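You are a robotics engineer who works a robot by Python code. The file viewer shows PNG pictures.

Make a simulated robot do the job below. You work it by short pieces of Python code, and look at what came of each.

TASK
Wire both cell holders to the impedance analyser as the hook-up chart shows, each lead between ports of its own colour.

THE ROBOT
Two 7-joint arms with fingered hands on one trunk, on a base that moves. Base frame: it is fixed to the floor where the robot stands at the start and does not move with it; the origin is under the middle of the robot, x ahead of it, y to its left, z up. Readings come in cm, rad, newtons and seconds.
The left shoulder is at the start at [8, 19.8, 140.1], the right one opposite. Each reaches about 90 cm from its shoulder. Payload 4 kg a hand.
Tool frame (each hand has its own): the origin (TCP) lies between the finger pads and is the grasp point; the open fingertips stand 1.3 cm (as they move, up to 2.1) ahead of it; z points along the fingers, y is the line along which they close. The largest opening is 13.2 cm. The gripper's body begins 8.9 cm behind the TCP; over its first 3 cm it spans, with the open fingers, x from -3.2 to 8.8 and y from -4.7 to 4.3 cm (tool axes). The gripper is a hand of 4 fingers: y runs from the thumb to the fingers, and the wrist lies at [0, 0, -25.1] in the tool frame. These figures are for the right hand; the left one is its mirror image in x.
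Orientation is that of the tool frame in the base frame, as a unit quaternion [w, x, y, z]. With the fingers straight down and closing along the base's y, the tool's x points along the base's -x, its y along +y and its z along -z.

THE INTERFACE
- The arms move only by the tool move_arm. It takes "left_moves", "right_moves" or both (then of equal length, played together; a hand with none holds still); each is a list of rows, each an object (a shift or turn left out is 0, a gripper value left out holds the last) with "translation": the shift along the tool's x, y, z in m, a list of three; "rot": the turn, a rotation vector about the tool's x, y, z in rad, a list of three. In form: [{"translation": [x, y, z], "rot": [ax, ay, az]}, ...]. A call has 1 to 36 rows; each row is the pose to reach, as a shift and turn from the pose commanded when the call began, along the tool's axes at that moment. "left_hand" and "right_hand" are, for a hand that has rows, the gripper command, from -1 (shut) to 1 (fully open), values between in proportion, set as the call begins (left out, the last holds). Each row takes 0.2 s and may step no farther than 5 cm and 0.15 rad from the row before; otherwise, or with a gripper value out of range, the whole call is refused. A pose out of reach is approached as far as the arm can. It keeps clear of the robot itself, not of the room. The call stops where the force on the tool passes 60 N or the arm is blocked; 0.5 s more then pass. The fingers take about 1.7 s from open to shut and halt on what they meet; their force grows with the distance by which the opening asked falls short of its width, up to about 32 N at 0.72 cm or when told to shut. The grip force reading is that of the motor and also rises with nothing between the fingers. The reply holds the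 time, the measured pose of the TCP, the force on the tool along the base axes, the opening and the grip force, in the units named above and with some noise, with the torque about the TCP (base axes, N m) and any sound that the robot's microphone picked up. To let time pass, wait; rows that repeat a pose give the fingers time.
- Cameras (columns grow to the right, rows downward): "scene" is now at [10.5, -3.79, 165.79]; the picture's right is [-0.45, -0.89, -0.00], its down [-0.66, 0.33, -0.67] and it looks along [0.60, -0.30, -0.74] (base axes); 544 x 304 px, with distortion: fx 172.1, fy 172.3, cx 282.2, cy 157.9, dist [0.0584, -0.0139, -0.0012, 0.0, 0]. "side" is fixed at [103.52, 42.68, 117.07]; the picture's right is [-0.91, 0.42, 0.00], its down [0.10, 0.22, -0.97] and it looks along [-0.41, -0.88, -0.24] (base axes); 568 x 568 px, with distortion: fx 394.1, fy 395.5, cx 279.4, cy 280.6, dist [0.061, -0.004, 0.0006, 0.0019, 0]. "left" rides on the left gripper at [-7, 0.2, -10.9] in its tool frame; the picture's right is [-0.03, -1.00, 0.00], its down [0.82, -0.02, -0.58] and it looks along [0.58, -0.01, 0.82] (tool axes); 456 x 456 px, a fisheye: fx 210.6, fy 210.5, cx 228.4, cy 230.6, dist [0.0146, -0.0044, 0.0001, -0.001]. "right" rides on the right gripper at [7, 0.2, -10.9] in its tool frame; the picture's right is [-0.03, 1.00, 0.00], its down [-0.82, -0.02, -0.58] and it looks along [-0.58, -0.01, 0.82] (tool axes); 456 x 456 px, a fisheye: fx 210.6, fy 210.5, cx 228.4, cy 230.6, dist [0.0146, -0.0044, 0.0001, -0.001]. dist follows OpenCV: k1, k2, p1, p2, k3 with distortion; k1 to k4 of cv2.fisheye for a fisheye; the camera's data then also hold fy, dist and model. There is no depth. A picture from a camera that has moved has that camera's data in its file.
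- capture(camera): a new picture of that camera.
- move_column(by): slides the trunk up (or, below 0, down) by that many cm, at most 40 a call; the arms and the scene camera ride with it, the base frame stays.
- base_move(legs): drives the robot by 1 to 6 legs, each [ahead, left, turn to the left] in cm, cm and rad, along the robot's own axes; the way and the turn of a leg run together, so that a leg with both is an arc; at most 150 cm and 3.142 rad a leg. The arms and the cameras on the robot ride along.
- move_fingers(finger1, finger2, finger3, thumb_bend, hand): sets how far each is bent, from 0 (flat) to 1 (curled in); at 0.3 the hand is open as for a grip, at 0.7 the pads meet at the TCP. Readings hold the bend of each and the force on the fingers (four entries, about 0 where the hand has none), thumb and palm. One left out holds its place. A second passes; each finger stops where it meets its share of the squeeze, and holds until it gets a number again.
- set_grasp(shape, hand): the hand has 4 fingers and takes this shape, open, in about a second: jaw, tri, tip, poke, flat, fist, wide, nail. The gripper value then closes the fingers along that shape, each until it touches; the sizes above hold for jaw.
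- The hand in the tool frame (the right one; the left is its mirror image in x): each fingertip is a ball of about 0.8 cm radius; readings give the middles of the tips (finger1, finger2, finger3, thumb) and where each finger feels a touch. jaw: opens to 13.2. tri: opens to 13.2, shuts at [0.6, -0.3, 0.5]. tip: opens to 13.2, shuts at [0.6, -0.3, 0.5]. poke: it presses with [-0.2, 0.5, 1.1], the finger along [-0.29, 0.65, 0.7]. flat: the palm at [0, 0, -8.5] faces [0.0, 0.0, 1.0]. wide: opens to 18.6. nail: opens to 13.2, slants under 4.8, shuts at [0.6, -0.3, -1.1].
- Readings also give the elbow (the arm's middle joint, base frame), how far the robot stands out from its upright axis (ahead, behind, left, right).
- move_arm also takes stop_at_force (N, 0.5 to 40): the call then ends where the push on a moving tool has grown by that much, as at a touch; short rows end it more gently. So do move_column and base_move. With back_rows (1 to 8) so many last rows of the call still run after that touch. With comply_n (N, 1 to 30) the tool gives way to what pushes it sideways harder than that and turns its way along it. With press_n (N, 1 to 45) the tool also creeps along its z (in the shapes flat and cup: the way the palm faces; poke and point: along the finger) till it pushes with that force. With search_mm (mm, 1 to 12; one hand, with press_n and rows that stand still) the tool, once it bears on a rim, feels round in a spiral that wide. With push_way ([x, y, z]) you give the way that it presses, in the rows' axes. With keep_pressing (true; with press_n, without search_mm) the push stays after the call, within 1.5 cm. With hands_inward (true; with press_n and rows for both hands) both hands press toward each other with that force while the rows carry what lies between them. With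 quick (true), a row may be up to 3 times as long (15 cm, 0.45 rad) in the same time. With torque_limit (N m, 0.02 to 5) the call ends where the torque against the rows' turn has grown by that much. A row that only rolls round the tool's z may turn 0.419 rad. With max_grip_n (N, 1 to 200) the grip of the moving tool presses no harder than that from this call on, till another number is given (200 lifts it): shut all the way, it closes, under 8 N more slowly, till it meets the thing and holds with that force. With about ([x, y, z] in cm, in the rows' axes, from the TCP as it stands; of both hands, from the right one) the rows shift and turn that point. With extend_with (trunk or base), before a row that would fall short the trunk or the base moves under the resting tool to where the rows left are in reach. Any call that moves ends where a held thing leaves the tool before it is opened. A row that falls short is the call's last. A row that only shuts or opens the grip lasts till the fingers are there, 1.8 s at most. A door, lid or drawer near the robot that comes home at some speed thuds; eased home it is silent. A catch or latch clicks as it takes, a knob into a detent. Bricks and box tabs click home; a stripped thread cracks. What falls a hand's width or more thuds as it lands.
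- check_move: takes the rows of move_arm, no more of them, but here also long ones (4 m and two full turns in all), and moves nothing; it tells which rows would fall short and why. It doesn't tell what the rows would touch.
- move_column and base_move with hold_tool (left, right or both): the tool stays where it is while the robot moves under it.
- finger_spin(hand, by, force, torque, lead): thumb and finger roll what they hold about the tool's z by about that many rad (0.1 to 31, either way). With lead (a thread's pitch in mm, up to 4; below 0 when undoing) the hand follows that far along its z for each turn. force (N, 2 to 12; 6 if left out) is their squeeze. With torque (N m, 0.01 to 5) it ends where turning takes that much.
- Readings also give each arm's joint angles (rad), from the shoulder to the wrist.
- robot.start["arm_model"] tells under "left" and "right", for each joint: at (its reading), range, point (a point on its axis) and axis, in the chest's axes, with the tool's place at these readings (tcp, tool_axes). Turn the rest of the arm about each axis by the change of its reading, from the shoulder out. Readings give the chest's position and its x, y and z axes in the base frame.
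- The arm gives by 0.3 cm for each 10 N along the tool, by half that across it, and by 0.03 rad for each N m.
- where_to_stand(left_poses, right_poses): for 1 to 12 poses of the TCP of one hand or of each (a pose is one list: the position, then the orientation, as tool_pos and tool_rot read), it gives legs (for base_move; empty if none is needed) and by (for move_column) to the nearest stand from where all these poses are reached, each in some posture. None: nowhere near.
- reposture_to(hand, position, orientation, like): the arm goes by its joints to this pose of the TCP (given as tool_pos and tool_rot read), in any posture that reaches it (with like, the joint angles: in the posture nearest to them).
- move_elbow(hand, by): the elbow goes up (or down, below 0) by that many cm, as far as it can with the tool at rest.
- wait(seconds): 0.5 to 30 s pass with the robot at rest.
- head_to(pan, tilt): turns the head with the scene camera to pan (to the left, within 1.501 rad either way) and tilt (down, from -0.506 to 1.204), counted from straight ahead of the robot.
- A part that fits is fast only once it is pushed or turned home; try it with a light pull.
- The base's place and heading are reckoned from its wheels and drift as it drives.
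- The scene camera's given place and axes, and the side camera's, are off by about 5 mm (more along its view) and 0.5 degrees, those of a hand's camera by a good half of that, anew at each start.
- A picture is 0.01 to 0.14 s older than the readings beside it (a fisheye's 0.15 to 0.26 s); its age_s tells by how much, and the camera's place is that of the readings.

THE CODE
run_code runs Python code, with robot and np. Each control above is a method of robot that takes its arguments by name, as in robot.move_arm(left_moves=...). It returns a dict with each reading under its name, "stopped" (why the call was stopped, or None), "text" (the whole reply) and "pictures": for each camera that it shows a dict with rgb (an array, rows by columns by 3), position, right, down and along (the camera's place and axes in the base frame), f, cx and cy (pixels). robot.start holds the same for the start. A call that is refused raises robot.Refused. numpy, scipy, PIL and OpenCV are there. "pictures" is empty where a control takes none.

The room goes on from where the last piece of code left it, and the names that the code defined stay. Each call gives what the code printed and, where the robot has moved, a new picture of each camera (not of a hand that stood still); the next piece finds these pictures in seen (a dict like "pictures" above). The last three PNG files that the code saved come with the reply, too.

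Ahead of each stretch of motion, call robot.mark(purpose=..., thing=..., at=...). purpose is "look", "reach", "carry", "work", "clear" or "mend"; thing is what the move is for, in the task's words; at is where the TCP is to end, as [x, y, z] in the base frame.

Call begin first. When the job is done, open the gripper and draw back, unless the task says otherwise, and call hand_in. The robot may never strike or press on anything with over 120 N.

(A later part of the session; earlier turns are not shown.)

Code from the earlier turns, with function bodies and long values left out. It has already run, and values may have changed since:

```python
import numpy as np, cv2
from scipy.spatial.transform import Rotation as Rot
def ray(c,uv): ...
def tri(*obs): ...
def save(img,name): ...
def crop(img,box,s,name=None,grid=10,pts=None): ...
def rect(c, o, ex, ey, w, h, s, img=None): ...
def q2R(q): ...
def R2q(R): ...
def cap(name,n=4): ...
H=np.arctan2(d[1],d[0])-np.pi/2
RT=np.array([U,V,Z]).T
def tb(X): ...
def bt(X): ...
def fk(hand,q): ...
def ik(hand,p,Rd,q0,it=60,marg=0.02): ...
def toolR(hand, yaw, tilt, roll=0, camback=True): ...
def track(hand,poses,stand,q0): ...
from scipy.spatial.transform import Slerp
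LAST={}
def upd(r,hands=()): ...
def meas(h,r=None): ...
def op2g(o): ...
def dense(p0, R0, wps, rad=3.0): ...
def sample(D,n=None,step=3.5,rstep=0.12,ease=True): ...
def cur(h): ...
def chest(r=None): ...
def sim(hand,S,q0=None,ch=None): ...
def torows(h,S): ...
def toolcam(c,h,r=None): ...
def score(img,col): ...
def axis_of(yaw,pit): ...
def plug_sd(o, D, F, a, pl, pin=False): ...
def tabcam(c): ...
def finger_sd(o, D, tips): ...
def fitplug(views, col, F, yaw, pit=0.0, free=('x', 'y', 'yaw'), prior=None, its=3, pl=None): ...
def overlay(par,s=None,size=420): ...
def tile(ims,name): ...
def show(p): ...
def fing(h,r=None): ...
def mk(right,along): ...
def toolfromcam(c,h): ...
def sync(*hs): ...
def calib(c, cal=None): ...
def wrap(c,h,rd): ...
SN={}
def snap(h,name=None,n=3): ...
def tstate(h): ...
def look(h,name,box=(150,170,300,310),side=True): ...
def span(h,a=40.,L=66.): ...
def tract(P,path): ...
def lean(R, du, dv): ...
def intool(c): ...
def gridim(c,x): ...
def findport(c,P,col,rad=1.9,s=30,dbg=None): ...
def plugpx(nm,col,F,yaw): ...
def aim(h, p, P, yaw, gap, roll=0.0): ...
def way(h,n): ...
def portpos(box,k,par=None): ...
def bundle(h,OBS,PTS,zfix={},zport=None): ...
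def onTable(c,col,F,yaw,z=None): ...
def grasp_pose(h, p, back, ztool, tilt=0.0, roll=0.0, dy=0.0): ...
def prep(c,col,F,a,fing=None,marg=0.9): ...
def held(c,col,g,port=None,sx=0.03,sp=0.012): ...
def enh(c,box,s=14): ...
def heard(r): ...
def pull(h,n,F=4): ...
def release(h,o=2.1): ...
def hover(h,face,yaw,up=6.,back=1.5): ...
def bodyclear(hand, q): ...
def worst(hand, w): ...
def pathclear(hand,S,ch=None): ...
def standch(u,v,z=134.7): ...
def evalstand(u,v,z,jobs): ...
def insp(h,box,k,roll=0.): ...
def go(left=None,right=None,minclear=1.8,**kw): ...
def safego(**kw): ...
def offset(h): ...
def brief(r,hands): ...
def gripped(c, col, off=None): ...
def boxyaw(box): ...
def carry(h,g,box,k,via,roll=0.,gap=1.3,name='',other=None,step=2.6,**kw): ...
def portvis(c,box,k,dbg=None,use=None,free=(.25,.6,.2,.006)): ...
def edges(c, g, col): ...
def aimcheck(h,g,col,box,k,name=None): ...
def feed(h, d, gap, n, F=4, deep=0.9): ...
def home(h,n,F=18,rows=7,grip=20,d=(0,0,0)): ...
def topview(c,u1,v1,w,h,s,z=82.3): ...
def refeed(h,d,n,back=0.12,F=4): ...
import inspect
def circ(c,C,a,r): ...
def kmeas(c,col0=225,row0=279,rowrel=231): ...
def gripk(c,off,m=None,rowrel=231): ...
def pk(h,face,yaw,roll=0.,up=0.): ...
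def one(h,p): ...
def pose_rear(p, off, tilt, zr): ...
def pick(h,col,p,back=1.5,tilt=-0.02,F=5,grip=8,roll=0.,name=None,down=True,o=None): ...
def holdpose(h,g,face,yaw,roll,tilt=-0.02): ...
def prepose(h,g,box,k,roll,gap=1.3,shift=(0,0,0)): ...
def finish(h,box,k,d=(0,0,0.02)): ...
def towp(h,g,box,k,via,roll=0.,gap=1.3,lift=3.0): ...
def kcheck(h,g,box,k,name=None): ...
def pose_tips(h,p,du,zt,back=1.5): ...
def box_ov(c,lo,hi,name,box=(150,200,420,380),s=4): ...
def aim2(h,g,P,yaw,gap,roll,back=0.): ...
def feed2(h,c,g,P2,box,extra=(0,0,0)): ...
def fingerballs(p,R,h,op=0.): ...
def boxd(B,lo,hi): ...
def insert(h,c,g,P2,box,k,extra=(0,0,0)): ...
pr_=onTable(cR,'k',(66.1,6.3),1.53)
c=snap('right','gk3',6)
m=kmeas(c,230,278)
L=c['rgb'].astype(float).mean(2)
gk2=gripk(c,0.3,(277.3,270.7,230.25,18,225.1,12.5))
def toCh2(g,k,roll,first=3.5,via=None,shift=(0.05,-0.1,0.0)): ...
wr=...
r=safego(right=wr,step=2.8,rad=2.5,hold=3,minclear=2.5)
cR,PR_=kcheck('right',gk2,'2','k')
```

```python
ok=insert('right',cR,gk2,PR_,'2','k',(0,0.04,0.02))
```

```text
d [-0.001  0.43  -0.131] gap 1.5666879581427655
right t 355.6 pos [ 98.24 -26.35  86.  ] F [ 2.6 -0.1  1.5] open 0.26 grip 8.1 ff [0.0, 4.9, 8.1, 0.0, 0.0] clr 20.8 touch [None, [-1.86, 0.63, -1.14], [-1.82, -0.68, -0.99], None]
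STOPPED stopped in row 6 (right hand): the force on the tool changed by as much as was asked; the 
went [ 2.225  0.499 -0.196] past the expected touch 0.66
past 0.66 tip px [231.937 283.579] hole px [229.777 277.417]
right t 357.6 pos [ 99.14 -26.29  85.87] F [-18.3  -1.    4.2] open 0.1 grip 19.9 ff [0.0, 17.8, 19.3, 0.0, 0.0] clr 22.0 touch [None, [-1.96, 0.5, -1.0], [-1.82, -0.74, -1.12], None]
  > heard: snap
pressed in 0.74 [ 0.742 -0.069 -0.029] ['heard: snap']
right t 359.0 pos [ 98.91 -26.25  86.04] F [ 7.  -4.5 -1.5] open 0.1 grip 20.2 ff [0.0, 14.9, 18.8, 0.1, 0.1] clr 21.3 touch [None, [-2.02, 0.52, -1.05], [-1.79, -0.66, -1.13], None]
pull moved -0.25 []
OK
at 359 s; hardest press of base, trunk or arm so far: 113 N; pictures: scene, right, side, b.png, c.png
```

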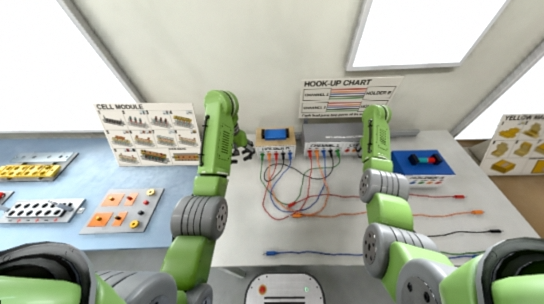

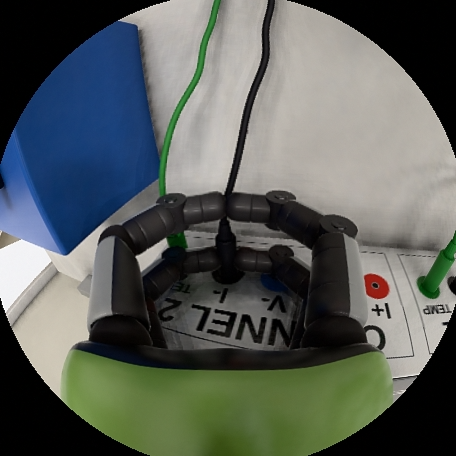

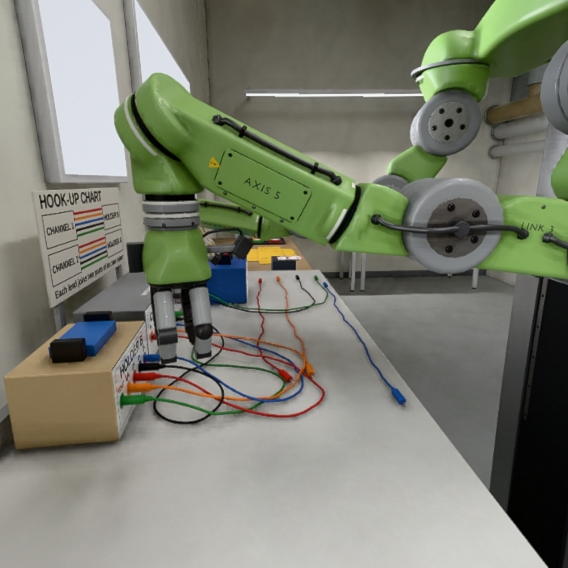

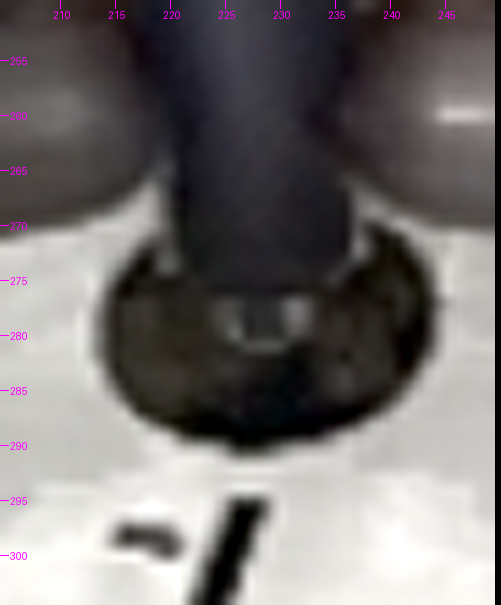

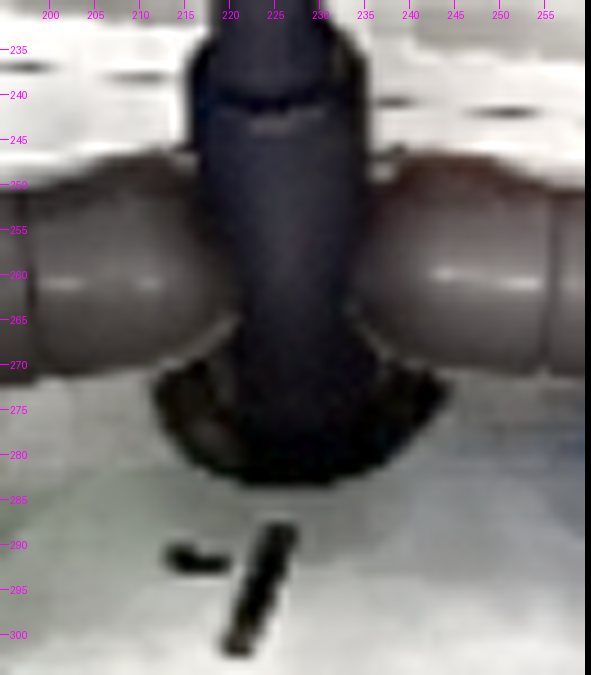

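```python
print('left elbow',tb(LAST['left_elbow']))
robot.mark(purpose="clear",thing="black plug in channel 2",at=[float(x) for x in bt(cur('right')[0]+[0,1,3])])
tp,tR=release('right',2.0)
hv=hover('right',(58.5,22.0),1.6,5.5)
wr=[(tp-tR[:,2]*3.3+[-0.4,0,0],tR),(np.array([92,-16,93.5]),toolR('right',0.05,0,0.4)),(np.array([84,-1,94.5]),toolR('right',0.35,0,0.4)),(np.array([68,13,92.]),toolR('right',1.25,0,0.1)),hv]
robot.mark(purpose="reach",thing="second blue lead, left plug",at=[float(x) for x in bt(hv[0])])
r=safego(right=wr,step=3.2,rad=2.0,hold=3,minclear=2.5)
cR=snap('right','b2_a',4); pr_=onTable(cR,'b',(58.5,22.0),1.6)
tile(overlay(pr_),'a.png')
```

```text
left elbow [ 60.737  34.332 112.28 ]
right column clearance 3.5 at [85.362 -3.553 94.33 ] reach 59.9
23 every row is in reach
right fingertips at the last pose, as now bent (base frame): [[58.9, -4.8, 88.2], [60.1, -1.4, 88.2], [63.5, -2.6, 88.2], [62.3, -6.0, 88.3]]
right t 367.7 pos [58.46 18.64 86.95] F [-0.3 -0.9 -0.3] open 2.04 grip 0.1 ff [0.0, 0.0, 0.1, 0.0, 0.0] clr 10.8 touch None
plug face [58.562 21.66  82.625] yaw 1.612 rms 0.072
at 368 s; hardest press of base, trunk or arm so far: 113 N; pictures: scene, right, side, a.png
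```

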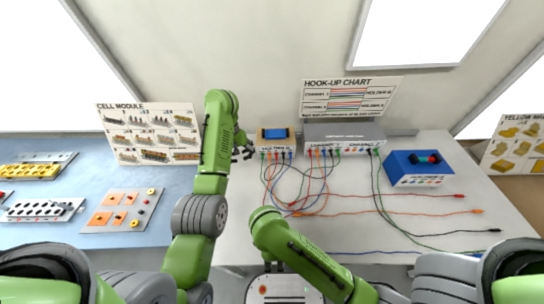

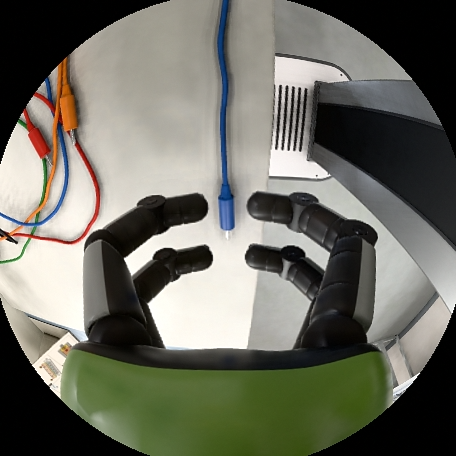

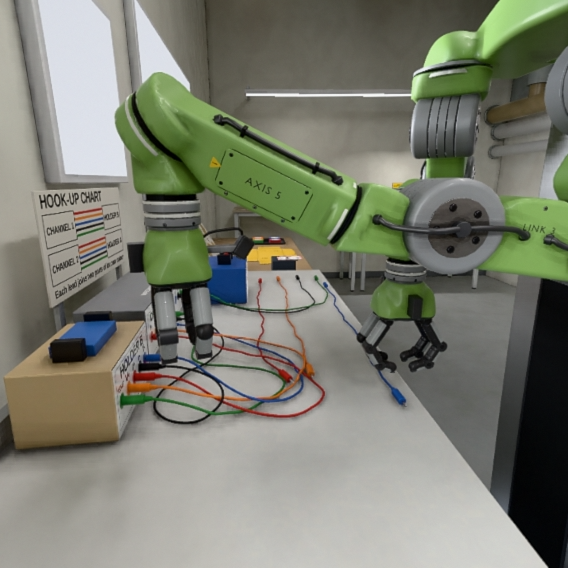

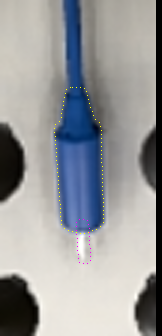

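```python
gb2=pick('right','b',pr_,name="second blue lead, left plug")
```

```text
right t 370.0 pos [58.78 18.35 81.67] F [-0.3 -0.   5.7] open 2.08 grip 0.0 ff [1.3, 1.7, 1.9, 0.1, 0.5] clr 10.2 touch [[1.59, 1.53, -0.31], [-2.03, 1.55, -0.38], [-2.02, -1.64, -0.34], [1.81, -1.78, -0.35]]
right t 371.9 pos [58.76 18.35 81.64] F [ 1.7 -0.1  5.2] open 0.36 grip 8.2 ff [1.2, 7.1, 8.2, 0.1, 1.4] clr 10.3 touch [[1.84, 0.52, -0.21], [-1.88, 0.69, -1.09], [-1.84, -0.78, -1.06], [1.78, -0.77, -0.26]]
offset 0.31 tips [[1.79, 0.61, -1.14], [-1.75, 1.22, -1.27], [-1.86, -1.15, -1.19], [1.88, -0.82, -1.1]] tool [58.598 18.292 81.701]
gripped face [-3.479  0.049 -0.97 ] axis [-0.999  0.038 -0.019] rms 0.145
at 372 s; hardest press of base, trunk or arm so far: 113 N; pictures: scene, right, side, a.png
```

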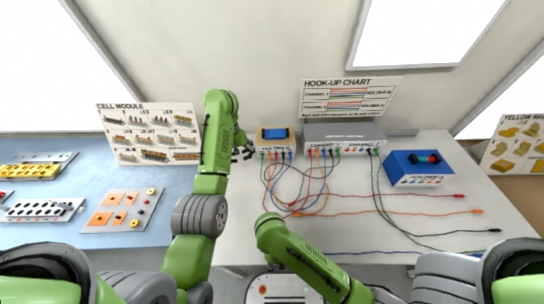

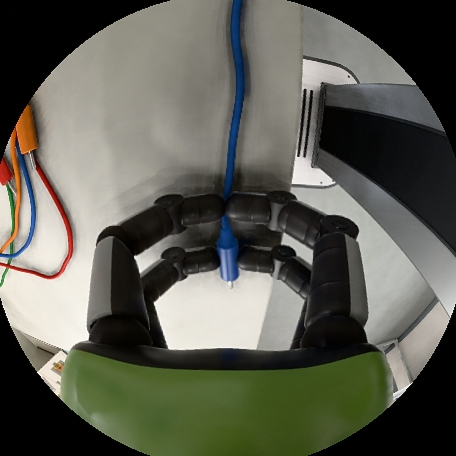

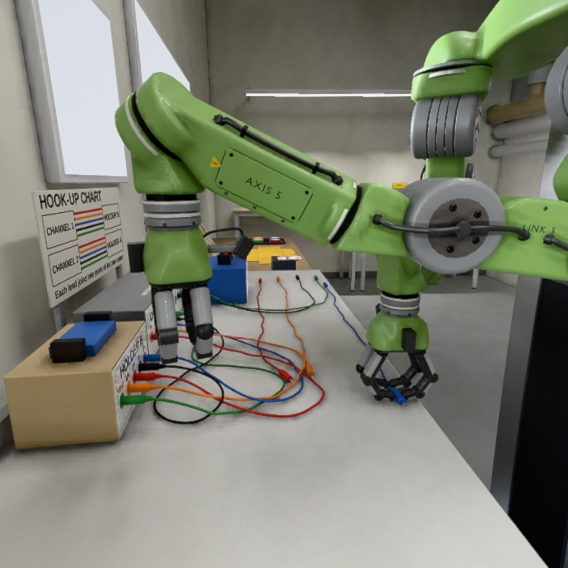

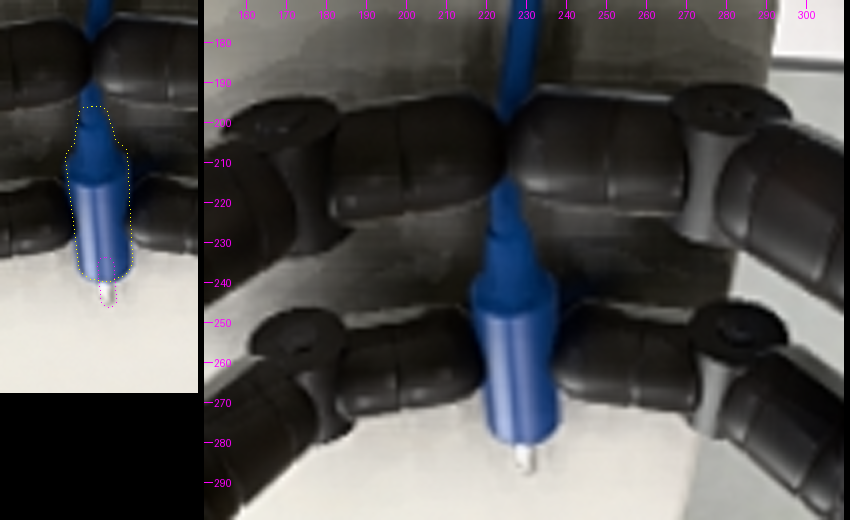

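```python
wr=toCh2(gb2,'b',0.27,via=[(np.array([68,15.5,92.5]),toolR('right',1.38,0,0.0)),(np.array([80,8,97.]),toolR('right',0.85,0,0.15)),(np.array([88.5,-4,96.5]),toolR('right',0.25,0,0.4))],shift=(0.05,0.2,-0.05))
robot.mark(purpose="carry",thing="second blue lead to channel 2's blue port",at=[float(x) for x in bt(wr[-1][0])])
r=safego(right=wr,step=2.8,rad=2.5,hold=3,minclear=2.5); print(offset('right'))
cR,PR_,hr=aimcheck('right',gb2,'b','2','b')
```

```text
right column clearance 4.1 at [83.706  2.769 96.782] reach 56.7
26 every row is in reach
right fingertips at the last pose, as now bent (base frame): [[79.9, -54.7, 86.9], [83.5, -55.6, 86.8], [82.5, -57.7, 87.5], [79.4, -55.9, 87.3]]
right t 380.6 pos [ 96.03 -23.11  85.73] F [-0.3  0.1  0. ] open 0.33 grip 7.8 ff [0.1, 5.6, 6.2, 0.1, 0.0] clr 18.0 touch [None, [-1.87, 0.62, -1.08], [-1.85, -0.6, -1.13], None]
0.25
ports seen [('o', 1.0, 1.084), ('b', 1.0, 1.094)] shift [ 0.19  -0.018  0.047  0.   ] chi2 0.8
held face [-3.502  0.045 -0.934] axis [-0.999  0.038  0.007] rms 0.13 tip [100.957 -22.905  86.671]
port [102.397 -22.94   86.78 ] tip-port (as gripped) [-1.462  0.059 -0.041] (refit) [-1.44   0.035 -0.109] px: gripped [230.786 287.07 ] refit [230.737 286.514] hole [230.9   299.391]
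at 381 s; hardest press of base, trunk or arm so far: 113 N; pictures: scene, right, side, a.png
```

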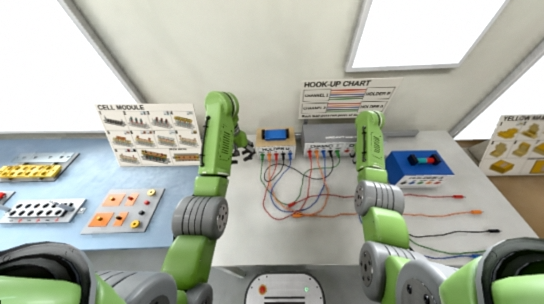

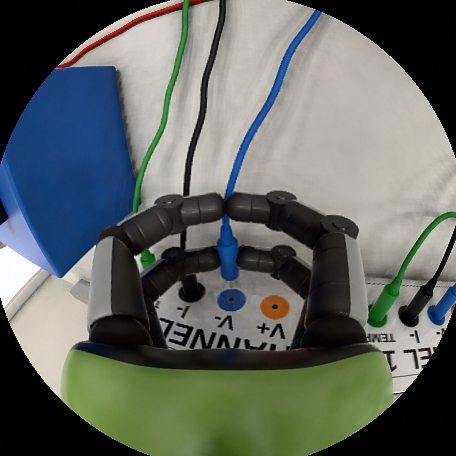

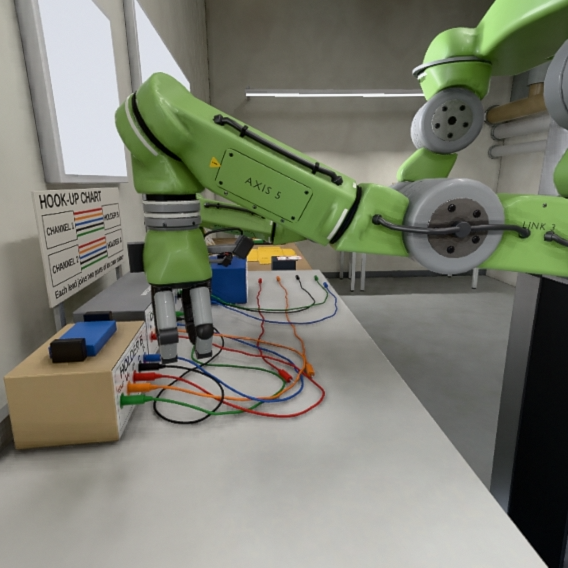

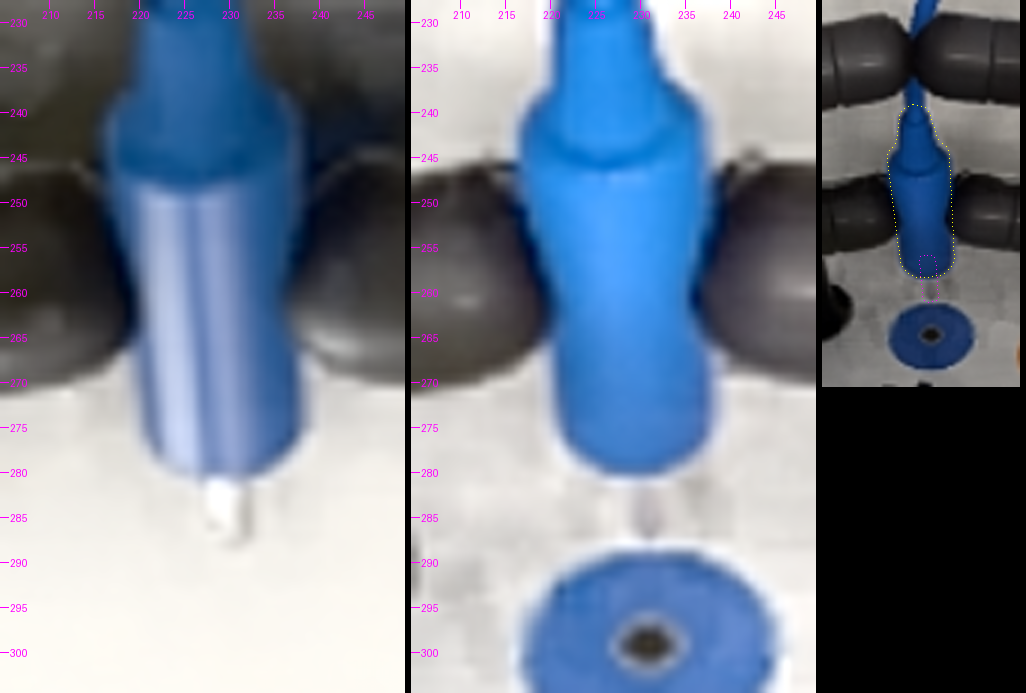

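```python
ok=insert('right',cR,gb2,PR_,'2','b',(0,0.0,0.0))
```

```text
d [ 0.    -0.022  0.185] gap 1.3117588809754983
right t 383.2 pos [ 97.92 -22.91  86.07] F [ 2.1 -1.9 -1.1] open 0.29 grip 8.2 ff [0.1, 4.7, 7.2, 0.0, 0.1] clr 19.6 touch [None, [-1.87, 0.55, -1.01], [-1.84, -0.71, -1.07], None]
STOPPED stopped in row 6 (right hand): the force on the tool changed by as much as was asked; the 
went [1.815 0.102 0.161] past the expected touch 0.5
past 0.5 tip px [230.786 287.07 ] hole px [228.976 282.358]
right t 385.0 pos [ 98.79 -23.07  86.03] F [-17.1  -0.7   2. ] open 0.15 grip 20.0 ff [0.1, 16.2, 18.5, 0.0, 0.0] clr 21.0 touch [None, [-1.94, 0.5, -1.12], [-1.83, -0.68, -1.27], None]
  > heard: snap
pressed in 0.77 [ 0.766 -0.044 -0.171] ['heard: snap']
right t 386.5 pos [ 98.59 -22.91  86.09] F [ 7.5 -2.  -2. ] open 0.09 grip 20.1 ff [0.0, 14.9, 17.7, 0.0, 0.1] clr 20.2 touch [None, [-1.88, 0.56, -0.98], [-1.83, -0.68, -1.16], None]
pull moved -0.05 []
OK
at 387 s; hardest press of base, trunk or arm so far: 113 N; pictures: scene, right, side, b.png, c.png
```

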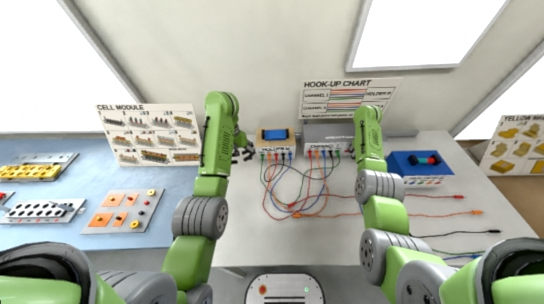

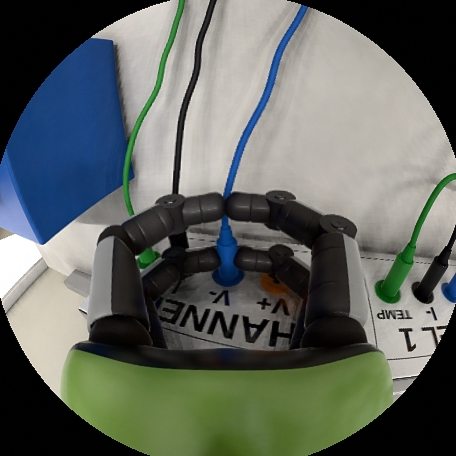

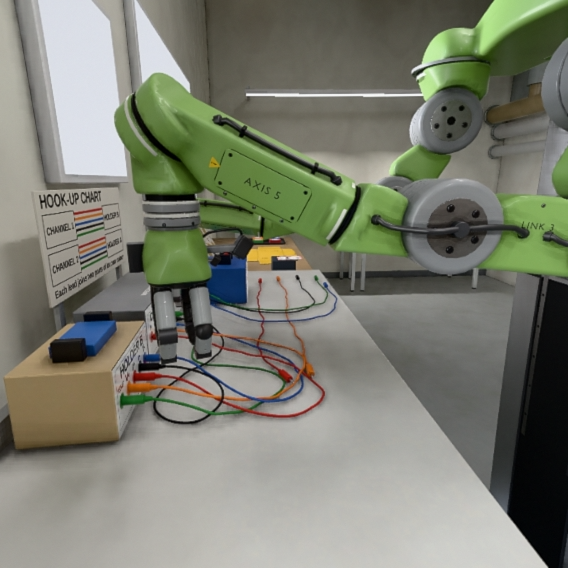

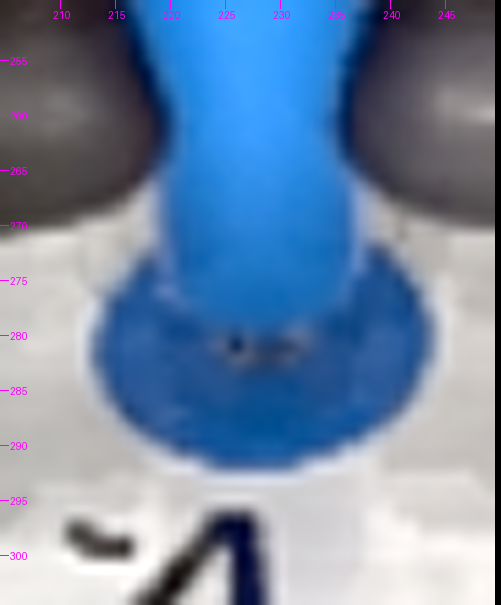

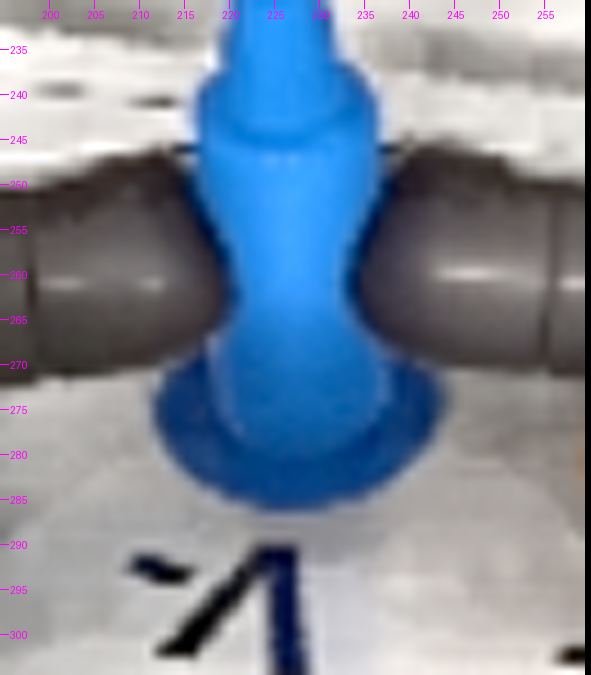

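```python
cs=snap('scene','sc_d',6); cd=snap('side','sd_d',6)
tile([topview(cs,108,25,105,55,10)],'a.png'); tile([topview(cd,100,20,90,48,11,82.4)],'b.png')
def Rz(a): return np.array([[np.cos(a),-np.sin(a),0],[np.sin(a),np.cos(a),0],[0,0,1]])
def ev(u,v,hd,z,h,poses):
    S=[(bt(p),RT@R) for p,R in poses]; cl,D,i=pathclear(h,S,(bt([u,v,z]),RT@Rz(hd))); return cl,D
def J(h):
    return {'g':[pk(h,(59.8,-63.5),-1.57),insp(h,'A','g',0)],'b':[pk(h,(57.6,-53),-1.57),insp(h,'A','b',0.25)],'k':[pk(h,(66,-67.5),-1.57),insp(h,'A','k',0.25)],
     'o':[pk(h,(73.3,-61.5),-1.57),pk(h,(73.3,-83),-1.57,0,2),insp(h,'A','o',-0.25)],'r':[pk(h,(79.7,-59.5),-1.57),pk(h,(79.7,-83),-1.57,0,2),insp(h,'A','r',-0.25)],
     'oL':[pk(h,(72.5,-9),1.57),insp(h,'2','o',0.25)],'rL':[pk(h,(80,-9),1.57),insp(h,'2','r',0.16)]}
JR,JL=J('right'),J('left'); res=[]
for hd in (0,-0.2,-0.35,-0.5,-0.65,-0.8):
  for u in range(14,38,2):
    for v in range(-66,-18,3):
      C=np.array([[u,v]])+(Rz(hd)[:2,:2]@np.array([[23.4,22],[23.4,-22],[23.4,0],[23.4,-11]]).T).T
      leg=Rz(-hd)[:2,:2]@(np.array([59.3,-72])-[u,v])
      if leg[0]<23.4+12 and abs(leg[1])<22+12: continue
      for z in (122,126):
        a=[ev(u,v,hd,z,'right',JR[k]) for k in 'gbkor']; b=[ev(u,v,hd,z,'left',JL[k]) for k in('oL','rL')]
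        m1=min(min(c-2,63.5-D) for c,D in a); m2=min(min(c-2,63.5-D) for c,D in b)
        res.append((min(m1,m2),m1,m2,u,v,hd,z))
res.sort(reverse=True)
for r_ in res[:10]: print(np.round(r_,2))
print(); 
for r_ in sorted([x for x in res if x[5]==0 and x[6]==126],key=lambda x:-x[1])[:8]: print(np.round(r_,2))
```

```text
[  2.68   2.68   3.67  36.   -36.    -0.8  122.  ]
[  1.86   2.71   1.86  36.   -33.    -0.8  122.  ]
[  1.79   1.79   2.42  36.   -42.    -0.65 122.  ]
[  1.78   1.78   3.64  36.   -36.    -0.8  126.  ]
[  1.72   1.72   1.82  36.   -33.    -0.8  126.  ]
[  1.33   1.33   5.3   36.   -39.    -0.8  122.  ]
[  0.98   0.98   1.52  34.   -33.    -0.8  122.  ]
[  0.91   0.91   3.2   34.   -36.    -0.8  122.  ]
[  0.9    0.9    2.37  36.   -42.    -0.65 126.  ]
[  0.89   3.35   0.89  36.   -39.    -0.65 122.  ]

[-13.55  -1.41 -13.55  16.   -36.     0.   126.  ]
[-11.54  -1.84 -11.54  18.   -33.     0.   126.  ]
[-13.5   -1.91 -13.5   16.   -33.     0.   126.  ]
[ -8.71  -1.91  -8.71  22.   -45.     0.   126.  ]
[-11.59  -2.26 -11.59  18.   -36.     0.   126.  ]
[-10.63  -2.31 -10.63  20.   -45.     0.   126.  ]
[ -9.31  -2.42  -9.31  22.   -48.     0.   126.  ]
[ -8.23  -2.56  -8.23  22.   -42.     0.   126.  ]
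at 387 s; hardest press of base, trunk or arm so far: 113 N; pictures: a.png, b.png
```

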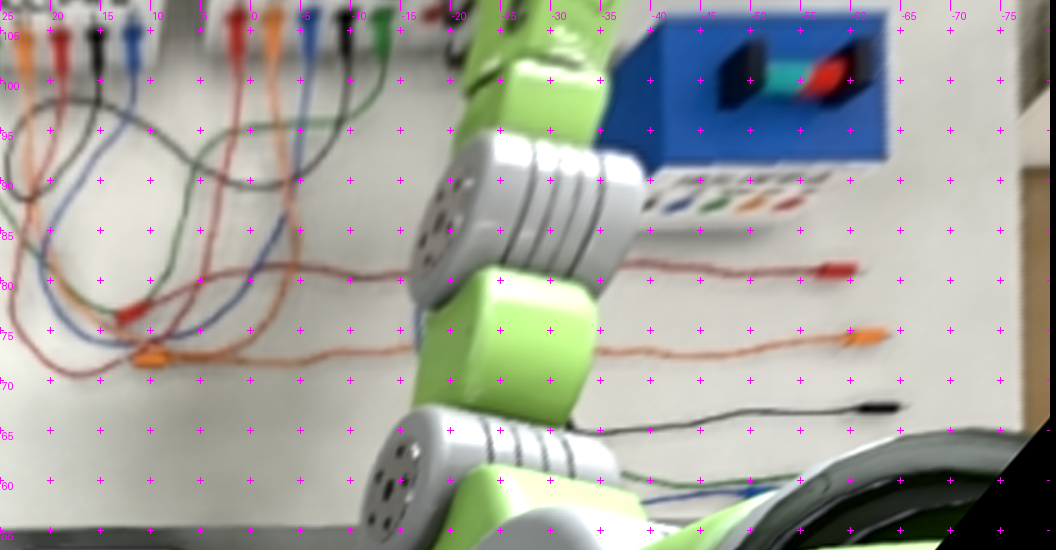

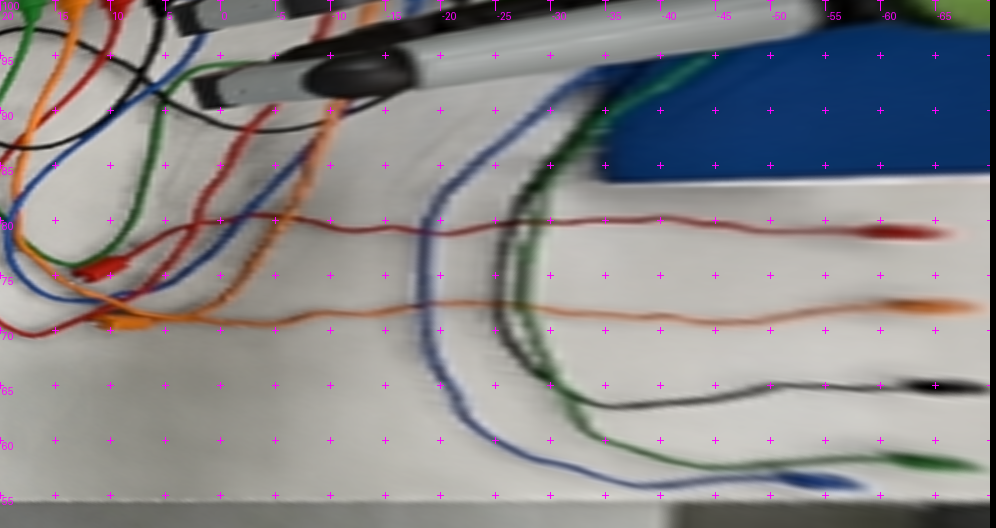

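```python
def J(h):
    return {'g':[pk(h,(59.5,-62.5),-1.57),insp(h,'A','g',0)],'b':[pk(h,(57.5,-53),-1.57),insp(h,'A','b',0.25)],'k':[pk(h,(66,-65),-1.57),insp(h,'A','k',0.25)],
     'o':[pk(h,(73.3,-62.5),-1.57),pk(h,(73.3,-80),-1.57,0,2),insp(h,'A','o',-0.25)],'r':[pk(h,(79.7,-59.5),-1.57),pk(h,(79.7,-84),-1.57,0,2),insp(h,'A','r',-0.25)]}
JR=J('right'); 
for hd in (-0.2,-0.3,-0.4,-0.5,-0.6):
  res=[]
  for u in range(16,36,2):
    for v in range(-60,-26,2):
      leg=Rz(-hd)[:2,:2]@(np.array([59.3,-72])-[u,v])
      if leg[0]<23.4+13 and abs(leg[1])<22+13: continue
      a=[ev(u,v,hd,126,'right',JR[k]) for k in 'gbkor']
      res.append((min(min(c-2,63.5-D) for c,D in a),u,v,hd,[(round(float(c),1),round(float(D),1)) for c,D in a]))
  res.sort(key=lambda x:-x[0])
  for r_ in res[:2]: print(r_)
print(robot.start['arm_model']['right']['range'])
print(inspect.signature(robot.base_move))
```

```text
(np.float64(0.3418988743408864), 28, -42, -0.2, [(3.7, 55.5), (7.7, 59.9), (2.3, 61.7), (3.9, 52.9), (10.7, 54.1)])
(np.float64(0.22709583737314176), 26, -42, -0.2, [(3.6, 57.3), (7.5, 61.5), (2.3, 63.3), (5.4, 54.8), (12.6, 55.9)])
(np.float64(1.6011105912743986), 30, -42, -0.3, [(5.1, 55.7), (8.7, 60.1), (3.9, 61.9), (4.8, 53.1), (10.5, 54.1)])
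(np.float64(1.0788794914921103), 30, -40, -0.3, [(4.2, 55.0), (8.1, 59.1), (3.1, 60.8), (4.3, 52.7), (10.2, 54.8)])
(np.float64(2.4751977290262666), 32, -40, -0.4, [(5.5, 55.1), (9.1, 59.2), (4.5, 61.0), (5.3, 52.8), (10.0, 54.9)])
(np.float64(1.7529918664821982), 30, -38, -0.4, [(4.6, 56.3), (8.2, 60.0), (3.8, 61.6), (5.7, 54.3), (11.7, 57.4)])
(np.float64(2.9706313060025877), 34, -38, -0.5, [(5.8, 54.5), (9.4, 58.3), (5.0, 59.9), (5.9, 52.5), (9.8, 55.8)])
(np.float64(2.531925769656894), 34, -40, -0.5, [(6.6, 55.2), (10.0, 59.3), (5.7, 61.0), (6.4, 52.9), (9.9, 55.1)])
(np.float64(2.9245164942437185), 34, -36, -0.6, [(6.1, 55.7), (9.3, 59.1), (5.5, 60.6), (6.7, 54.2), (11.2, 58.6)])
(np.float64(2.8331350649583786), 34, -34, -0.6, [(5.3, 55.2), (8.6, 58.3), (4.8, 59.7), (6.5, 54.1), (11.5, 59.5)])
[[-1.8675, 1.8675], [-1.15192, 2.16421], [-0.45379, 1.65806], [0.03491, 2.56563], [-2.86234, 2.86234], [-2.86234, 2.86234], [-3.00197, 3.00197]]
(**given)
at 387 s; hardest press of base, trunk or arm so far: 113 N; pictures: none, as the robot has not moved
```

```python
def seg(a,b,n=6):
    sl=Slerp([0,1],Rot.from_matrix([a[1],b[1]])); return [(a[0]+(b[0]-a[0])*t,sl(t).as_matrix()) for t in np.linspace(0,1,n)]
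JL={'oL':[pk('left',(72.3,-4),1.57)],'rL':[pk('left',(80,-7),1.57)],'2o':[insp('left','2','o',0.25)],'2r':[insp('left','2','r',0.16)],
    'opath':seg(pk('left',(72.3,-4),1.57,0,3),(np.array([86,-8,92.]),toolR('left',0.6,0,0.2)))+seg((np.array([86,-8,92.]),toolR('left',0.6,0,0.2)),insp('left','2','o',0.25))}
for st in ((32,-41,-0.42),(34,-40,-0.5),(34,-43,-0.5),(35,-41,-0.6),(34,-42,-0.6),(35,-40,-0.7)):
  for z in(126,):
    leg=Rz(-st[2])[:2,:2]@(np.array([59.3,-72])-st[:2])
    print(st,z,'leg',np.round(leg),[tuple(np.round(ev(*st,z,'right',JR[k]),1).tolist()) for k in 'gbkor'],{k:tuple(np.round(ev(*st,z,'left',v_),1).tolist()) for k,v_ in JL.items()})
```

```text
(32, -41, -0.42) 126 leg [ 38. -17.] [(6.2, 55.8), (9.5, 60.1), (5.1, 61.8), (5.8, 53.4), (11.0, 54.9)] {'oL': (1.1, 37.0), 'rL': (0.7, 41.4), '2o': (17.4, 55.8), '2r': (17.8, 56.0), 'opath': (1.2, 55.8)}
(34, -40, -0.5) 126 leg [ 38. -16.] [(6.6, 55.2), (10.0, 59.3), (5.7, 61.0), (6.4, 52.9), (9.9, 55.1)] {'oL': (3.0, 35.1), 'rL': (0.9, 39.0), '2o': (14.7, 52.9), '2r': (15.2, 53.1), 'opath': (2.8, 52.9)}
(34, -43, -0.5) 126 leg [ 36. -13.] [(7.7, 56.3), (10.8, 60.8), (6.7, 62.6), (5.6, 53.5), (10.5, 54.0)] {'oL': (4.4, 36.9), 'rL': (2.3, 40.4), '2o': (15.0, 53.7), '2r': (15.7, 54.0), 'opath': (4.2, 53.7)}
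(35, -41, -0.6) 126 leg [ 38. -12.] [(7.8, 56.4), (10.9, 60.5), (7.0, 62.2), (7.5, 54.0), (10.6, 55.8)] {'oL': (6.9, 35.4), 'rL': (3.4, 38.6), '2o': (13.3, 51.6), '2r': (12.2, 51.8), 'opath': (5.4, 51.6)}
(34, -42, -0.6) 126 leg [ 38. -10.] [(8.1, 57.6), (10.9, 61.8), (7.3, 63.5), (7.8, 55.1), (10.5, 56.4)] {'oL': (7.0, 36.6), 'rL': (3.8, 39.8), '2o': (13.1, 52.8), '2r': (13.8, 53.1), 'opath': (6.0, 52.8)}
(35, -40, -0.7) 126 leg [39. -9.] [(8.2, 57.7), (11.0, 61.5), (7.6, 63.1), (8.2, 55.7), (11.5, 58.2)] {'oL': (9.5, 35.3), 'rL': (5.5, 38.3), '2o': (12.8, 50.9), '2r': (11.1, 51.1), 'opath': (6.2, 50.9)}
at 387 s; hardest press of base, trunk or arm so far: 113 N; pictures: none, as the robot has not moved
```

```python
st=robot.start['pictures']
tile([crop(st['scene']['rgb'],(200,100,544,304),3,None)],'a.png')
c=SN['b2_a']; tile([enh(c,(250,20,456,260),4)],'b.png')
cd=SN['sd_d']; tile([enh(cd,(380,200,568,568),2.5 if False else 2)],'c.png')
for px in((523,350),(510,450),(498,520)):
    D=ray(cd,np.array([px],float))[0] if True else None
    D=np.ravel(D)[:3]
    for vv in(26,28.85): t=(vv-cd['position'][1])/D[1]; print(px,vv,cd['position']+t*D)
print(LAST['robot x, y, heading'],tb([*LAST['robot x, y, heading'][:2],0]))
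```

```text
(523, 350) 26 [42.576 26.    93.406]
(523, 350) 28.85 [44.705 28.85  94.719]
(510, 450) 26 [42.4   26.    77.136]
(510, 450) 28.85 [44.538 28.85  79.351]
(498, 520) 26 [42.885 26.    64.674]
(498, 520) 28.85 [44.996 28.85  67.581]
[38.75, 1.42, -0.37] [35.586 15.401  0.   ]
at 387 s; hardest press of base, trunk or arm so far: 113 N; pictures: a.png, b.png, c.png
```

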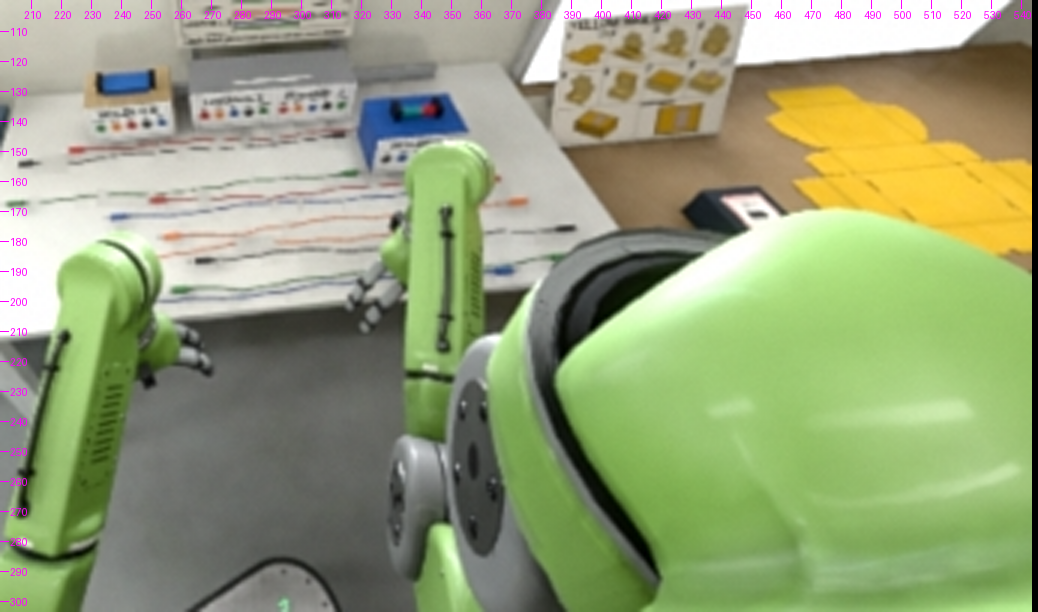

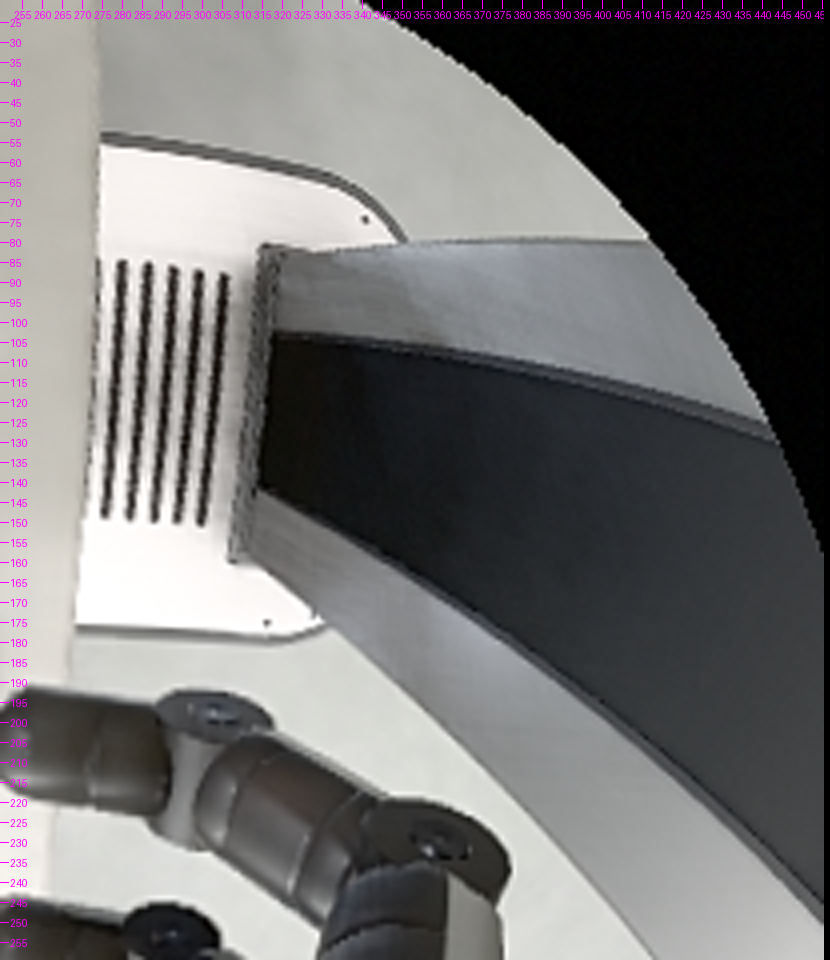

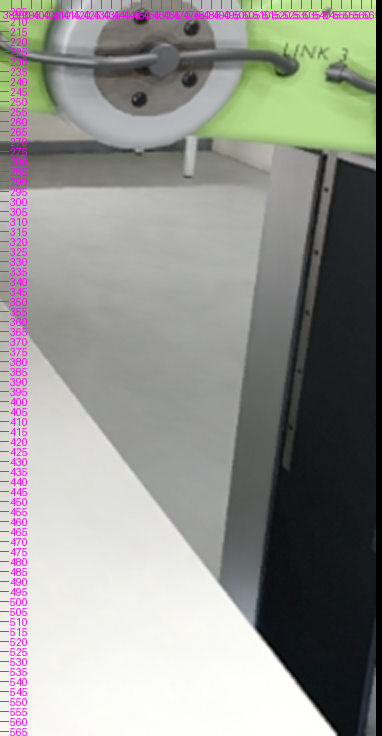

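```python
ST=np.array([34.8,-41.0,-0.62]); B0=tb([*LAST['robot x, y, heading'][:2],0]); h0=LAST['robot x, y, heading'][2]-H if False else None
ch_p,ch_R=chest(); R0=RT.T@ch_R; hd0=np.arctan2(R0[1,0],R0[0,0]); print(B0,hd0)
def before(p,R):
    # the pose now that the drive turns into (p,R)
    M=Rz(hd0-ST[2]); return np.r_[B0[:2],0]+M@(np.array(p,float)-np.r_[ST[:2],0]),M@R
hvR=hover('right',(59.5,-62.3),-1.57,14.5); hvL=(np.array([78.,-4,98]),toolR('left',1.57,-0.02))
eR=before(*hvR); eL=before(*hvL); print(eR[0],eL[0])
sync('left','right'); tp,tR=cur('right')
wr=[(tp-tR[:,2]*3.3+[-0.4,0,0],tR),(np.array([92,-13,94.]),toolR('right',-0.1,0,0.4)),(np.array([83,2,96.]),toolR('right',-0.45,0,0.35)),eR]
wl=[(np.array([86,53,98.]),toolR('left',0.9,0,0)),(np.array([72,68,98.]),toolR('left',1.6,0,0)),eL]
c_=go(left=wl,right=wr,check=True,step=3.5,rad=3)
```

```text
[35.586 15.401  0.   ] -0.0017264218034982448
[66.134 15.064 96.211] [49.343 70.592 98.   ]
left column clearance 4.4 at [62.913 69.039 98.   ] reach 46.6
right column clearance 4.9 at [77.63   6.16  96.067] reach 58.9
20 left hand would fall short: row 14, 15, 16, 17, 18, 19, 20 (row 14: joint 3, 6 at its end (1 is at the shoulder); short by 3.4 cm and 0.087 rad; the last pose is in reach with the trunk moved by 5.0 cm; with extend_with the robot looks for a place from which the rows are in reach)
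right hand would fall short: row 11, 12, 13, 14, 15, 16, 17, 18, 19, 20 (row 11: joint 3, 6 at its end (1 is at the shoulder); short by 0.9 cm and 0.017 rad; the last pose is in reach with the trunk moved by 5.0 cm; with extend_with the robot looks for a place from which the rows are in reach)
left fingertips at the last pose, as now bent (base frame): [[73.9, 46.6, 99.1], [72.9, 50.1, 99.0], [69.4, 49.2, 99.0], [70.3, 45.6, 99.0]]
right fingertips at the last pose, as now bent (base frame): [[66.9, -8.0, 97.4], [68.2, -11.4, 97.4], [66.1, -11.9, 97.4], [65.6, -8.4, 97.3]]
at 387 s; hardest press of base, trunk or arm so far: 113 N; pictures: scene, side
```

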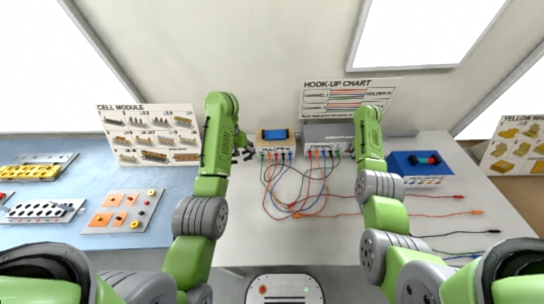

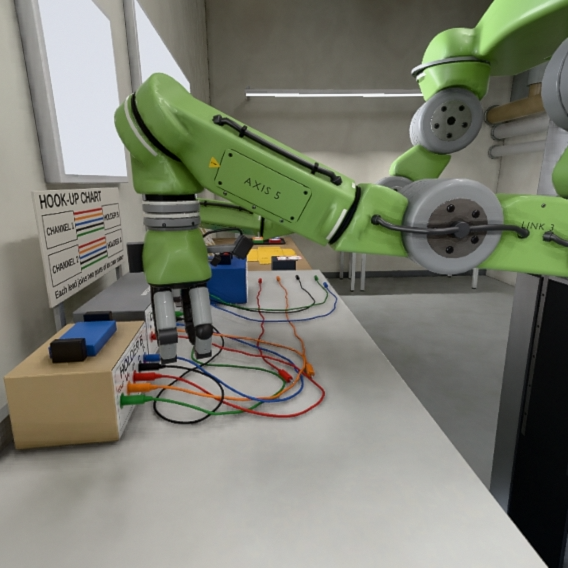

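```python
hvR=hover('right',(59.5,-62.3),-1.57,9.0); hvL=(np.array([78.,-4,92]),toolR('left',1.57,-0.02))
eR=before(*hvR); eL=before(*hvL); print(eR[0],eL[0])
wr=[(tp-tR[:,2]*3.3+[-0.4,0,0],tR),(np.array([92,-13,93.5]),toolR('right',-0.1,0,0.4)),(np.array([83,2,93.5]),toolR('right',-0.45,0,0.35)),(np.array([73,11,91.5]),toolR('right',-0.8,0,0.1)),eR]
wl=[(np.array([86,53,95.]),toolR('left',0.9,0,0)),(np.array([72,68,93.]),toolR('left',1.6,0,0)),eL]
c_=go(left=wl,right=wr,check=True,step=3.5,rad=3)
cl=snap('left',None,3); tile([enh(cl,(230,100,456,400),3)],'a.png')
```

```text
[66.134 15.064 90.711] [49.343 70.592 92.   ]
left column clearance 3.6 at [64.951 68.806 92.689] reach 46.6
right column clearance 4.7 at [78.482  6.066 92.596] reach 58.9
20 right hand would fall short: row 12, 13, 14, 15, 16, 17, 18, 19, 20 (row 12: joint 3, 6 at its end (1 is at the shoulder); short by 0.4 cm and 0.017 rad; another posture of the arm reaches the last pose; with extend_with the robot looks for a place from which the rows are in reach)
left fingertips at the last pose, as now bent (base frame): [[73.9, 46.6, 93.1], [72.9, 50.0, 93.0], [69.4, 49.2, 93.0], [70.3, 45.6, 93.0]]
right fingertips at the last pose, as now bent (base frame): [[66.9, -8.0, 91.9], [68.2, -11.4, 91.9], [66.1, -12.0, 91.9], [65.6, -8.4, 91.8]]
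at 387 s; hardest press of base, trunk or arm so far: 113 N; pictures: scene, side, a.png
```

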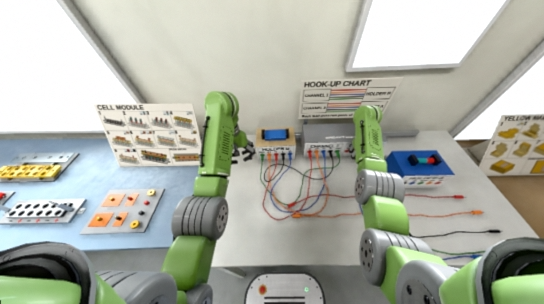

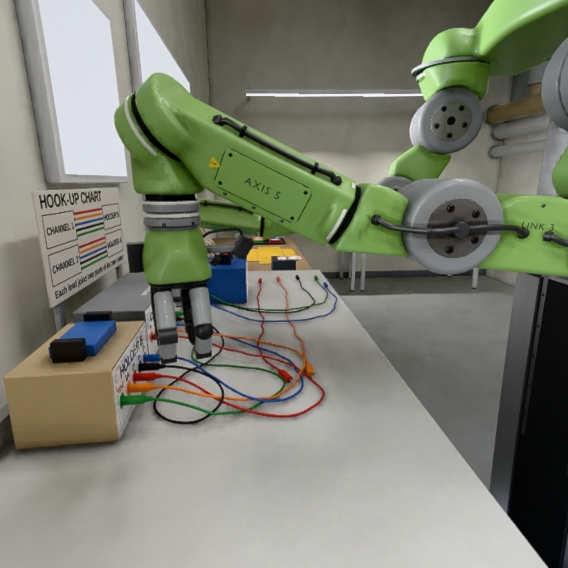

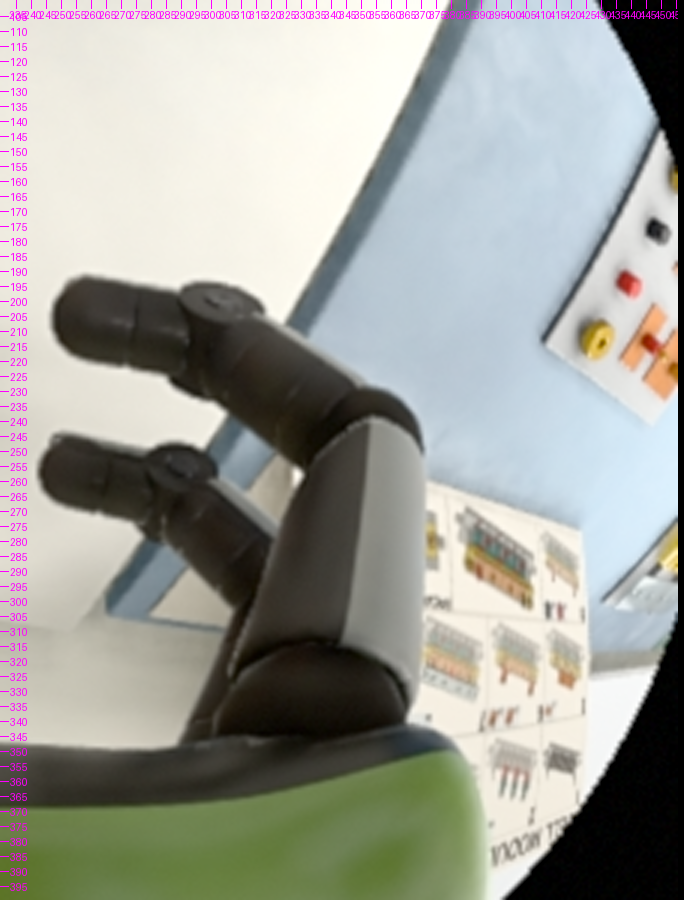

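```python
hvR=hover('right',(59.5,-62.3),-1.57,6.5); eR=before(*hvR)
wr=[(tp-tR[:,2]*3.3+[-0.4,0,0],tR),(np.array([93,-12,92.]),toolR('right',0.0,0,0.3)),(np.array([84,5,91.]),toolR('right',-0.1,0,0.2)),(np.array([73,13,89.]),toolR('right',-0.6,0.05,0.0)),eR]
c_=go(left=wl,right=wr,check=True,step=3.5,rad=3)
```

```text
left column clearance 3.6 at [64.951 68.806 92.689] reach 46.6
right column clearance 4.6 at [81.945  6.494 90.626] reach 58.9
20 every row is in reach
left fingertips at the last pose, as now bent (base frame): [[73.9, 46.6, 93.1], [72.9, 50.0, 93.0], [69.4, 49.2, 93.0], [70.3, 45.6, 93.0]]
right fingertips at the last pose, as now bent (base frame): [[66.9, -8.0, 89.4], [68.2, -11.4, 89.4], [66.1, -12.0, 89.4], [65.6, -8.4, 89.3]]
at 387 s; hardest press of base, trunk or arm so far: 113 N; pictures: scene, side
```

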